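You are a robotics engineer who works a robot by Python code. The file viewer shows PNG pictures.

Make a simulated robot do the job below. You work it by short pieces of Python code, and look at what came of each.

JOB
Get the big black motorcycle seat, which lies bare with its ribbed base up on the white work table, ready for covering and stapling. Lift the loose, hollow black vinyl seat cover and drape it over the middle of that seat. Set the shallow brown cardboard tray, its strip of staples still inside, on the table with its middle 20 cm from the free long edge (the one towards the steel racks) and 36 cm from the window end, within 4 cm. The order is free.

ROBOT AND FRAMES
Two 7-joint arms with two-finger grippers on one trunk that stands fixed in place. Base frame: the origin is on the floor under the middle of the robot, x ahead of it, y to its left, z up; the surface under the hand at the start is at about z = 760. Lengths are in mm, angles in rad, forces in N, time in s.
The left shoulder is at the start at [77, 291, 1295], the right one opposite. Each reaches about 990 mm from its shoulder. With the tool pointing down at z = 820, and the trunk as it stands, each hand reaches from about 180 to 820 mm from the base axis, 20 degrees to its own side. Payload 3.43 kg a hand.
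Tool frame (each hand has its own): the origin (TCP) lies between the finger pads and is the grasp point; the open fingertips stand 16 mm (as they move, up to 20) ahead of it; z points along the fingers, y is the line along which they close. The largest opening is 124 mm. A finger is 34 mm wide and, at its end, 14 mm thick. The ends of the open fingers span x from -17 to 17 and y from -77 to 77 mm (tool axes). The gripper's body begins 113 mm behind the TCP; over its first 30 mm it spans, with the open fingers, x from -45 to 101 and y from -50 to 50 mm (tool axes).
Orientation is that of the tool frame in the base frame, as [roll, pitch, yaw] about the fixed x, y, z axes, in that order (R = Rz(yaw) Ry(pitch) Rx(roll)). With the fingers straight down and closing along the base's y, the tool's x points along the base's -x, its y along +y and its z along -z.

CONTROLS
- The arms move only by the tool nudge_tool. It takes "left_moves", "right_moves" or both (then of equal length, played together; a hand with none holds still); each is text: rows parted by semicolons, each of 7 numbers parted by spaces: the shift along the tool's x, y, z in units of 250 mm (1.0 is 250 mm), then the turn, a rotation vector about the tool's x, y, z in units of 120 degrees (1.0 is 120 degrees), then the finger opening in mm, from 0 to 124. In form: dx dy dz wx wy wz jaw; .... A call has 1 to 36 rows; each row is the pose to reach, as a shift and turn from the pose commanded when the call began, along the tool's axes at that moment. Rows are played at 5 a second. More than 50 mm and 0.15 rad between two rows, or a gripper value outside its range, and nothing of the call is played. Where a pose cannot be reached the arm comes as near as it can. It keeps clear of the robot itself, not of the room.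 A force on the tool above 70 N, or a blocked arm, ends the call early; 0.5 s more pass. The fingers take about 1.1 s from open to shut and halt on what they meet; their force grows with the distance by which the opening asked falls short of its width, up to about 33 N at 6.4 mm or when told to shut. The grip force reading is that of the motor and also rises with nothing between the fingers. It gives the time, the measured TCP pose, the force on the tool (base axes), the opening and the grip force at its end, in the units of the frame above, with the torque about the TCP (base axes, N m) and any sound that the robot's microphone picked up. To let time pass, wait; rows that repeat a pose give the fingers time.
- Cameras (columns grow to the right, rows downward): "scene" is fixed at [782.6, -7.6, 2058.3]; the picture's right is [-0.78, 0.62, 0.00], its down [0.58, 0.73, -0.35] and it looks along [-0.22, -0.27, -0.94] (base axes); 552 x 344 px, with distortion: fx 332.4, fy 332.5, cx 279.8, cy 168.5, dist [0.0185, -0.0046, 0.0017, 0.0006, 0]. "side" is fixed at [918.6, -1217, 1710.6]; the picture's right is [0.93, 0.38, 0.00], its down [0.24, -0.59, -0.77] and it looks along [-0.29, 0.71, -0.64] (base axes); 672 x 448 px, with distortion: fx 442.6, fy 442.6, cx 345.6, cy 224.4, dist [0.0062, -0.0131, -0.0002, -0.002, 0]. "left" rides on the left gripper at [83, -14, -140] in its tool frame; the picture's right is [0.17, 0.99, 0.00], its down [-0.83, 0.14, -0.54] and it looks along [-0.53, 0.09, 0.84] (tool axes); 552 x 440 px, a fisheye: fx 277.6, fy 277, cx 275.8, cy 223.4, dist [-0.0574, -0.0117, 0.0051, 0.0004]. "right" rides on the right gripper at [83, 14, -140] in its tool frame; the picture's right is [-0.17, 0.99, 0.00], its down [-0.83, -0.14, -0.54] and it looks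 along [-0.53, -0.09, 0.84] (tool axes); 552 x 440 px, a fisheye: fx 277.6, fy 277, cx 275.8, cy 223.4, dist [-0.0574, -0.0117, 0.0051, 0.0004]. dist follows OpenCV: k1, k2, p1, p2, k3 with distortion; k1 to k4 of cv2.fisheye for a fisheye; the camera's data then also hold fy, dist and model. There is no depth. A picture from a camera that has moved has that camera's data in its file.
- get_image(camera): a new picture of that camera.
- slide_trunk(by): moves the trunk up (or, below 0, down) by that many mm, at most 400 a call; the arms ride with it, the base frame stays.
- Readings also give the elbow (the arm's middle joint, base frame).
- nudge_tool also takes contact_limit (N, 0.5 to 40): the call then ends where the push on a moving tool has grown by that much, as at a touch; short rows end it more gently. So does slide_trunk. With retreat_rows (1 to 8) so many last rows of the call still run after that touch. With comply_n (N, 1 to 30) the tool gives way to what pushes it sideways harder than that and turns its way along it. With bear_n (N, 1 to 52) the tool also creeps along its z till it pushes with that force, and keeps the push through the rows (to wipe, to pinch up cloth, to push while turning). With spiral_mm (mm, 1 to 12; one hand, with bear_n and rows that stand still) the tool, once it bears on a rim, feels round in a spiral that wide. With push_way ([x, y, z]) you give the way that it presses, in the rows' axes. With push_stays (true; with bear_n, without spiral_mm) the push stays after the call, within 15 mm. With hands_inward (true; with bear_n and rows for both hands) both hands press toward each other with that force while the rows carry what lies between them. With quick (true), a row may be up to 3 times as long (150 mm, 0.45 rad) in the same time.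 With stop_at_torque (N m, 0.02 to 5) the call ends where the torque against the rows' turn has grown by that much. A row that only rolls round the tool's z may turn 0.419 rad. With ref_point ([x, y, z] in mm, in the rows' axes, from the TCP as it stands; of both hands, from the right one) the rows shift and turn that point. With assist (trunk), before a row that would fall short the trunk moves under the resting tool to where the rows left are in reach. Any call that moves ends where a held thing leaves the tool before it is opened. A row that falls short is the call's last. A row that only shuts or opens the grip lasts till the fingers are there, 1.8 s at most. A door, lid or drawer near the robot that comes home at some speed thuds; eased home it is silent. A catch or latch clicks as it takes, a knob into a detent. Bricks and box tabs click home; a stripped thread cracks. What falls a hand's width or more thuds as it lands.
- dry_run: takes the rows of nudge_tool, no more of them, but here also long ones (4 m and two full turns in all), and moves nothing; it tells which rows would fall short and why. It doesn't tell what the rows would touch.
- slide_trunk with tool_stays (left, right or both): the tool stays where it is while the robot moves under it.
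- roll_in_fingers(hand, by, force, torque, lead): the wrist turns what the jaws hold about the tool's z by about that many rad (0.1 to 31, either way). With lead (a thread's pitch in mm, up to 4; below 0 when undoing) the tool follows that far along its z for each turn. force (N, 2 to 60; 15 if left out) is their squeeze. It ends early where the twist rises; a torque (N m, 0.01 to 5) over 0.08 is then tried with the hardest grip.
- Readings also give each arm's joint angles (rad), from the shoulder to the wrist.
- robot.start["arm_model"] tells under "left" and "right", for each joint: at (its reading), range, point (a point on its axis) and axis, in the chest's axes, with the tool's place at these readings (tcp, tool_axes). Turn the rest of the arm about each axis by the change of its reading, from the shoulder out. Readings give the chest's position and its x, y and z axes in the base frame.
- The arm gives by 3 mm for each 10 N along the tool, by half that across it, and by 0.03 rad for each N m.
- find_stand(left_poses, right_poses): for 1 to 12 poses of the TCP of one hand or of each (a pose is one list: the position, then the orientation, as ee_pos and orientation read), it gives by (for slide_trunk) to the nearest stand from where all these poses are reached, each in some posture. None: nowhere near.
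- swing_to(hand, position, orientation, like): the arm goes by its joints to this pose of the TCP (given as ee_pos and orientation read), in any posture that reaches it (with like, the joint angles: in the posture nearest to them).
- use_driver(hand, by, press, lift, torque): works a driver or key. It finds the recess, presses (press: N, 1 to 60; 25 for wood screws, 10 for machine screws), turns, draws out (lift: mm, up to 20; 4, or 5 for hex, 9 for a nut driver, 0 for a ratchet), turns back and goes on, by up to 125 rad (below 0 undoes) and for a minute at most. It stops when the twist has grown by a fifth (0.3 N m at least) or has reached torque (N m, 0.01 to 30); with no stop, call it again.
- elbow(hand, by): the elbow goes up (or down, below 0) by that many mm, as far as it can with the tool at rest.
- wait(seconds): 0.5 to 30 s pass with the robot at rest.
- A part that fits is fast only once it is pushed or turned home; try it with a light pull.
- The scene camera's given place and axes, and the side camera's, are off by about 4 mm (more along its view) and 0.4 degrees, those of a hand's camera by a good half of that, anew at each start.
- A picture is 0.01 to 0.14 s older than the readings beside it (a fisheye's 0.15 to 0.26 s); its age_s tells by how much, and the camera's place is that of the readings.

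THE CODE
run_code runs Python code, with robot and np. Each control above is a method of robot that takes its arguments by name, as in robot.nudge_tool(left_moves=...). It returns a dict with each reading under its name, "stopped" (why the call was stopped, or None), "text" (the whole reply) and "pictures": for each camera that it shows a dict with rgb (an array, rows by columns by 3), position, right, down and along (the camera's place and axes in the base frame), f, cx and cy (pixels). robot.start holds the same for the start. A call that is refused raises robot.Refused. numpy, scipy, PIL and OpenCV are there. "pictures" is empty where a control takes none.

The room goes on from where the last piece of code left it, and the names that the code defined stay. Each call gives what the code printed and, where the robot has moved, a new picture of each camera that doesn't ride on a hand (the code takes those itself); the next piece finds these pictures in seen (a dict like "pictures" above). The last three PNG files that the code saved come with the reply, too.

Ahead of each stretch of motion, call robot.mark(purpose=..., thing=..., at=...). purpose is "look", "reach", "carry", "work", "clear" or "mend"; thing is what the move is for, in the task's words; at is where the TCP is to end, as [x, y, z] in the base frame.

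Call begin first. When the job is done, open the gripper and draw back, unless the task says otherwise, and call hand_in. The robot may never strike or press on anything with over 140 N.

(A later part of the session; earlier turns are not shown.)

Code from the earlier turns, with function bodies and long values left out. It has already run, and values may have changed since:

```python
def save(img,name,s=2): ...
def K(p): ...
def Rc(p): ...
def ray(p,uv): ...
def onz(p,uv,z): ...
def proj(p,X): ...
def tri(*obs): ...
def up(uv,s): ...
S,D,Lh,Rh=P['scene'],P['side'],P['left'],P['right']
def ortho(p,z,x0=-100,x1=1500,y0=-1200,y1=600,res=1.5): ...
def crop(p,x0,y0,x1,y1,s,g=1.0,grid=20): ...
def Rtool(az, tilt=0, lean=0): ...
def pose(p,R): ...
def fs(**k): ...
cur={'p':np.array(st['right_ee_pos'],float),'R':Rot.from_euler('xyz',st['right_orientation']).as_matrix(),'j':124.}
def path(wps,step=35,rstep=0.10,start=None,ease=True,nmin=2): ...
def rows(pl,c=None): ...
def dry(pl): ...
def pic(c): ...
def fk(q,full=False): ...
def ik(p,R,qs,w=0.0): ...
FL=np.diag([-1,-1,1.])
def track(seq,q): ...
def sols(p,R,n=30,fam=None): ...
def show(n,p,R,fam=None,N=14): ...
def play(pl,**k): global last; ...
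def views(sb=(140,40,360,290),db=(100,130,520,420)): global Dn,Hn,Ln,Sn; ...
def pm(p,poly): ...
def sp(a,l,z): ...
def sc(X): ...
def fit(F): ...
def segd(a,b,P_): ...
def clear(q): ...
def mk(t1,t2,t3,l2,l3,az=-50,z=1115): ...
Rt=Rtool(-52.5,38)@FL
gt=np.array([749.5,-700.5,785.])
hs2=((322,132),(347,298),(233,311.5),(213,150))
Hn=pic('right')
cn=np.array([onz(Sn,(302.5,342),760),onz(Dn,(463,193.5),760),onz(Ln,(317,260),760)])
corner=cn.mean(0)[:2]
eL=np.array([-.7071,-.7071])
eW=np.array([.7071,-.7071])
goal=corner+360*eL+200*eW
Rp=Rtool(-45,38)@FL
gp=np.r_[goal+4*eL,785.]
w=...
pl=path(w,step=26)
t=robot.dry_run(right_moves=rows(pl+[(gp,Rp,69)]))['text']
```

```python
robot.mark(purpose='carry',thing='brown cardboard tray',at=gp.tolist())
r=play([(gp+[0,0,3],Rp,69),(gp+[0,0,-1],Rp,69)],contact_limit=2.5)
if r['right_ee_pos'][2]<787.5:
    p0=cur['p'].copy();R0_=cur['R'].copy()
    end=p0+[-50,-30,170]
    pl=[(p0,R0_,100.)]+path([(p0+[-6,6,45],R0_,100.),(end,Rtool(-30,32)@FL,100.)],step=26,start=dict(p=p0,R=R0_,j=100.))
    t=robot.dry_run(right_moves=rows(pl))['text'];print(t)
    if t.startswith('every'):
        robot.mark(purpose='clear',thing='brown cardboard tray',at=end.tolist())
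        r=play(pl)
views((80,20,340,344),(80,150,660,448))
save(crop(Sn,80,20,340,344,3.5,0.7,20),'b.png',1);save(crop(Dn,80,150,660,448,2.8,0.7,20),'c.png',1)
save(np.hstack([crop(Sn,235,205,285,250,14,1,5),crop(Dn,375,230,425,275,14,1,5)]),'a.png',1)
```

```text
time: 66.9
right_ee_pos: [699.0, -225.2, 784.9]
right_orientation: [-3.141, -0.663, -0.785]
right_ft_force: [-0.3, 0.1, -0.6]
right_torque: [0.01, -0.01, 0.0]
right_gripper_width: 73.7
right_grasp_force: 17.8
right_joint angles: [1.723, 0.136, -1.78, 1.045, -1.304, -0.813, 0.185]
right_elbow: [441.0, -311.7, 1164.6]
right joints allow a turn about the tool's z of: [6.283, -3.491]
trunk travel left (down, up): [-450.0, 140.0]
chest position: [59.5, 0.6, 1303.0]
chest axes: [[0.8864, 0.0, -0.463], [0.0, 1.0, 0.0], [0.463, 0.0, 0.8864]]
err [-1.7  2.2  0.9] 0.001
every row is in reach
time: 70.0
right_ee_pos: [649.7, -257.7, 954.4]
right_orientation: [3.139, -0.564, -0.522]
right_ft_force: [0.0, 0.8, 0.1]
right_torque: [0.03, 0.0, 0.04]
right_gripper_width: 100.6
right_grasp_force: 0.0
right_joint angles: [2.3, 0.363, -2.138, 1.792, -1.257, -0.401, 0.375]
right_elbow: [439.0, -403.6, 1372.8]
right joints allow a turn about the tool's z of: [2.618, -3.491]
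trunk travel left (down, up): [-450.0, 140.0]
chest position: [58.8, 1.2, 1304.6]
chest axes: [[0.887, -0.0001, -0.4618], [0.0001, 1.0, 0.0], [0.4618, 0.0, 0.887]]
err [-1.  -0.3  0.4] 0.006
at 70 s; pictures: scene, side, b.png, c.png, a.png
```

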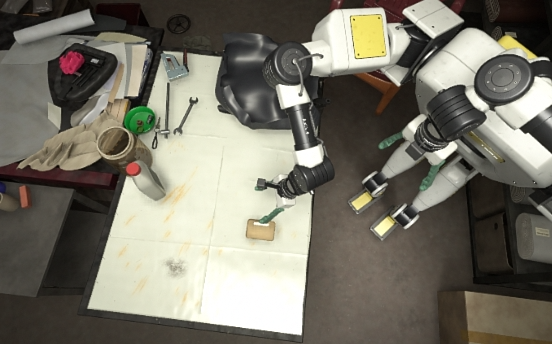

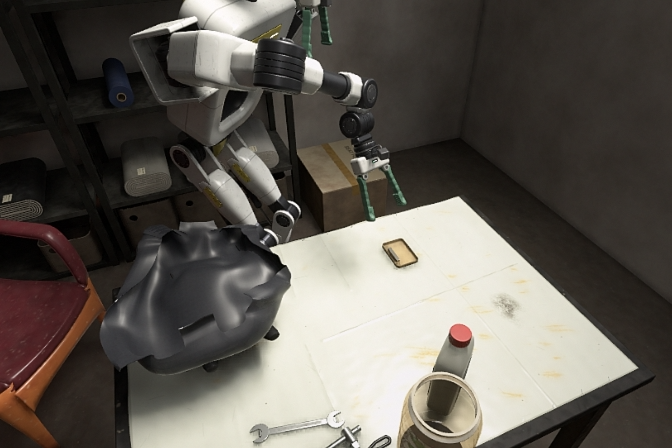

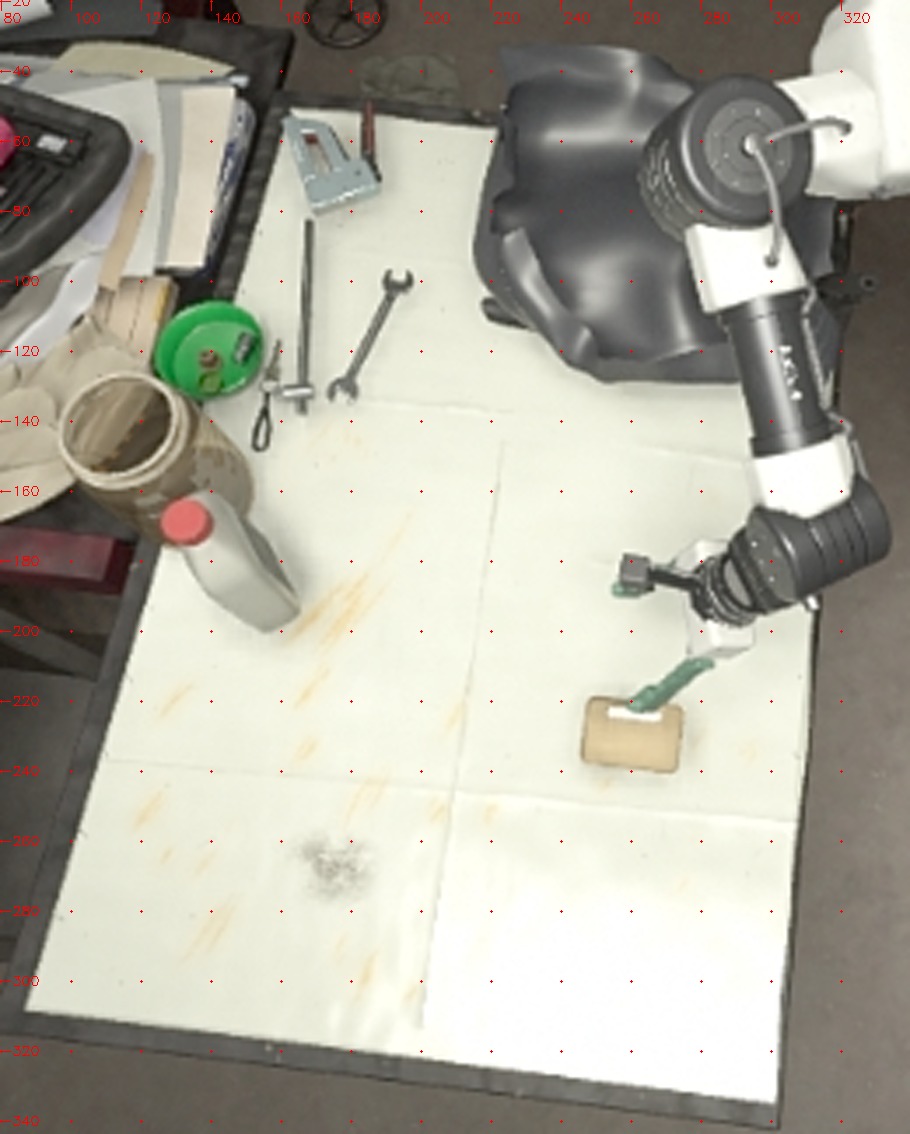

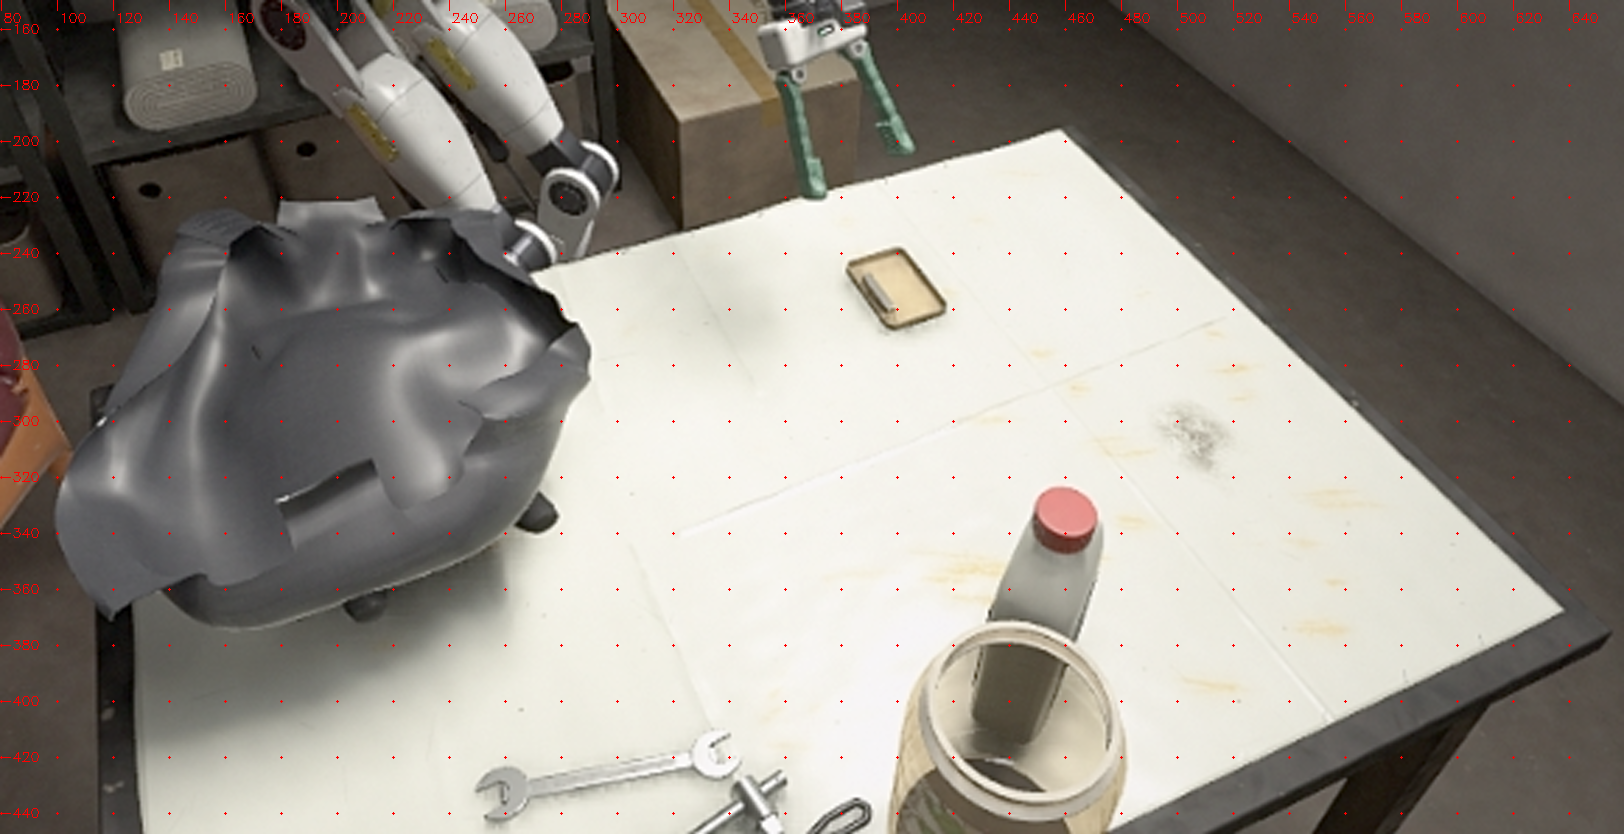

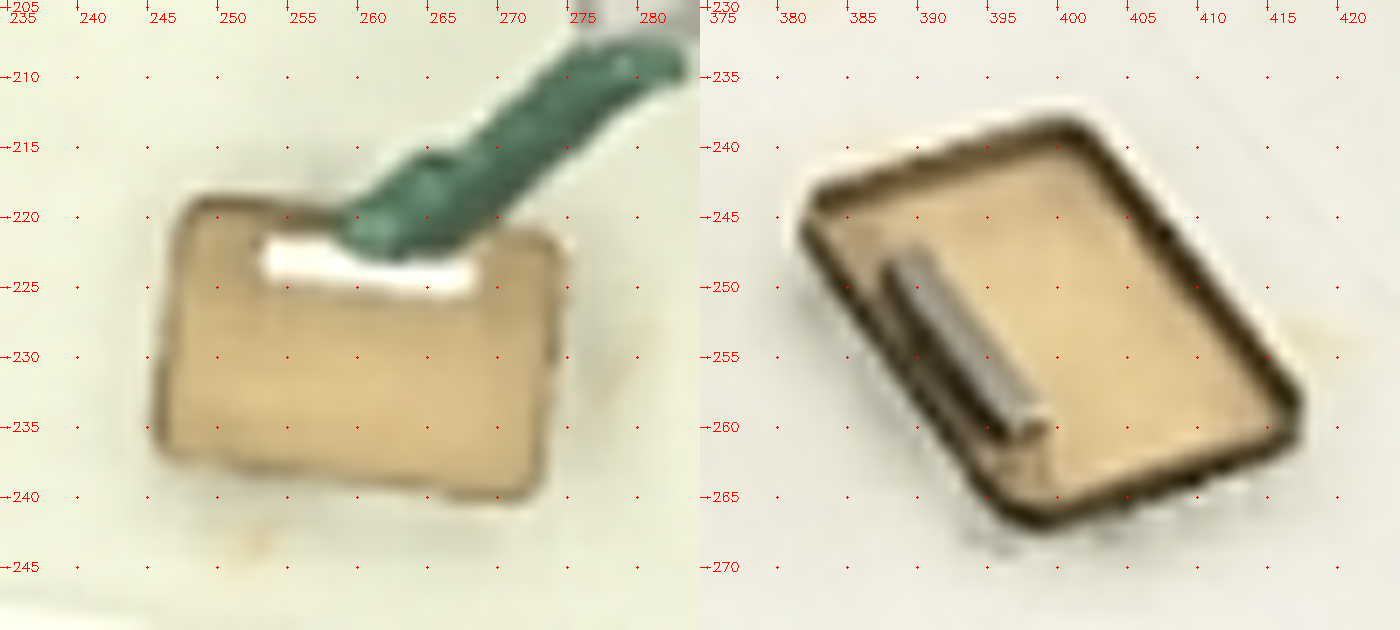

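```python
for p,uv,c in ((Sn,(260.2,229.4),cn[0]),(Dn,(399.4,252.3),cn[1])):
    X=onz(p,uv,770);print(X.round(),'from window end',round((X-c)[:2]@eL),'from free edge',round((X-c)[:2]@eW))
save(np.hstack([crop(D,90,200,310,390,4,0.6,20),crop(Dn,90,200,310,390,4,0.6,20)]),'a.png',1)
save(crop(Hn,0,0,552,440,2,0.7,40),'b.png',1)
```

```text
[ 701. -232.  770.] from window end 367 from free edge 198
[ 694. -226.  770.] from window end 372 from free edge 198
at 70 s; pictures: a.png, b.png
```

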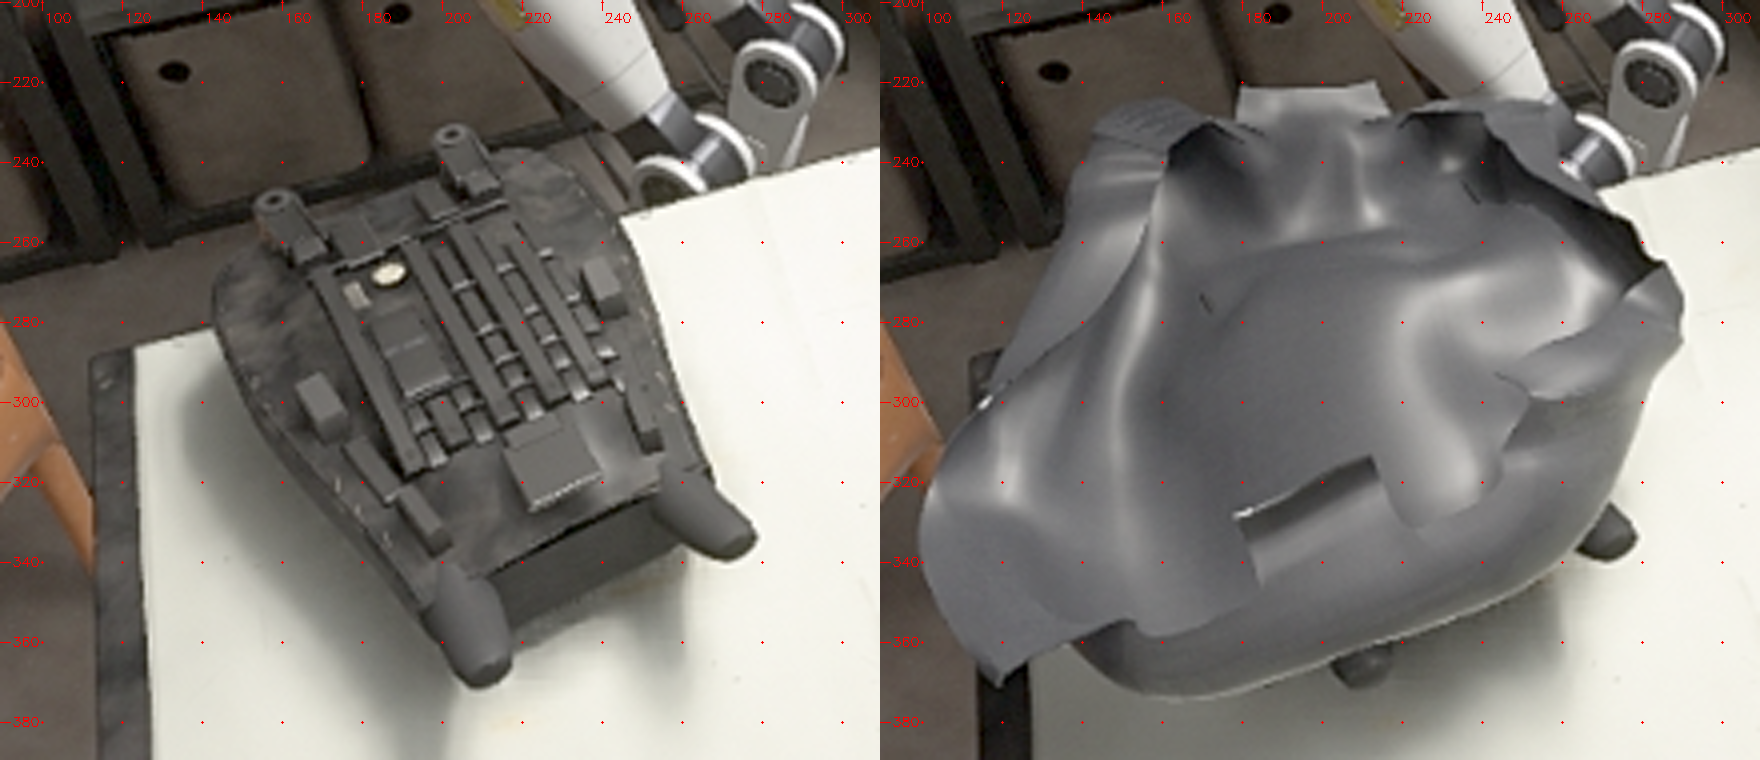

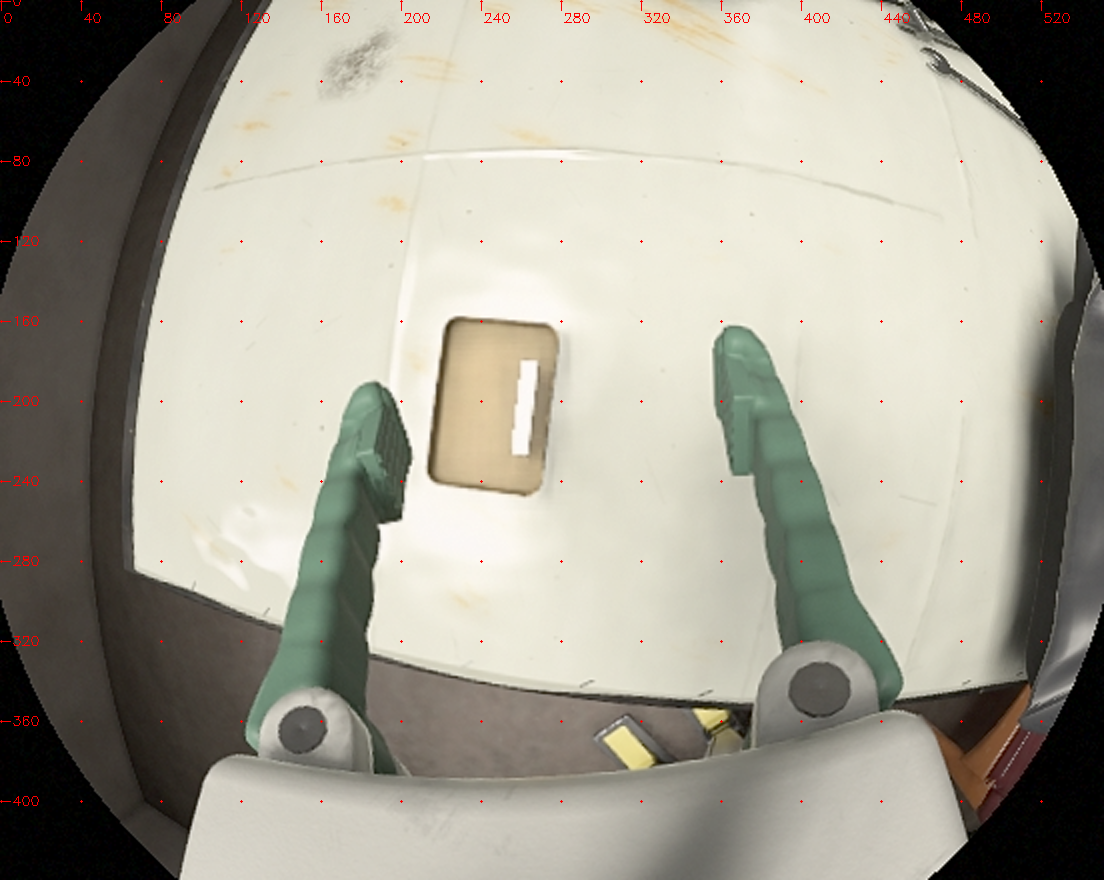

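Request:
hand_in()

```text
Handed in.
```

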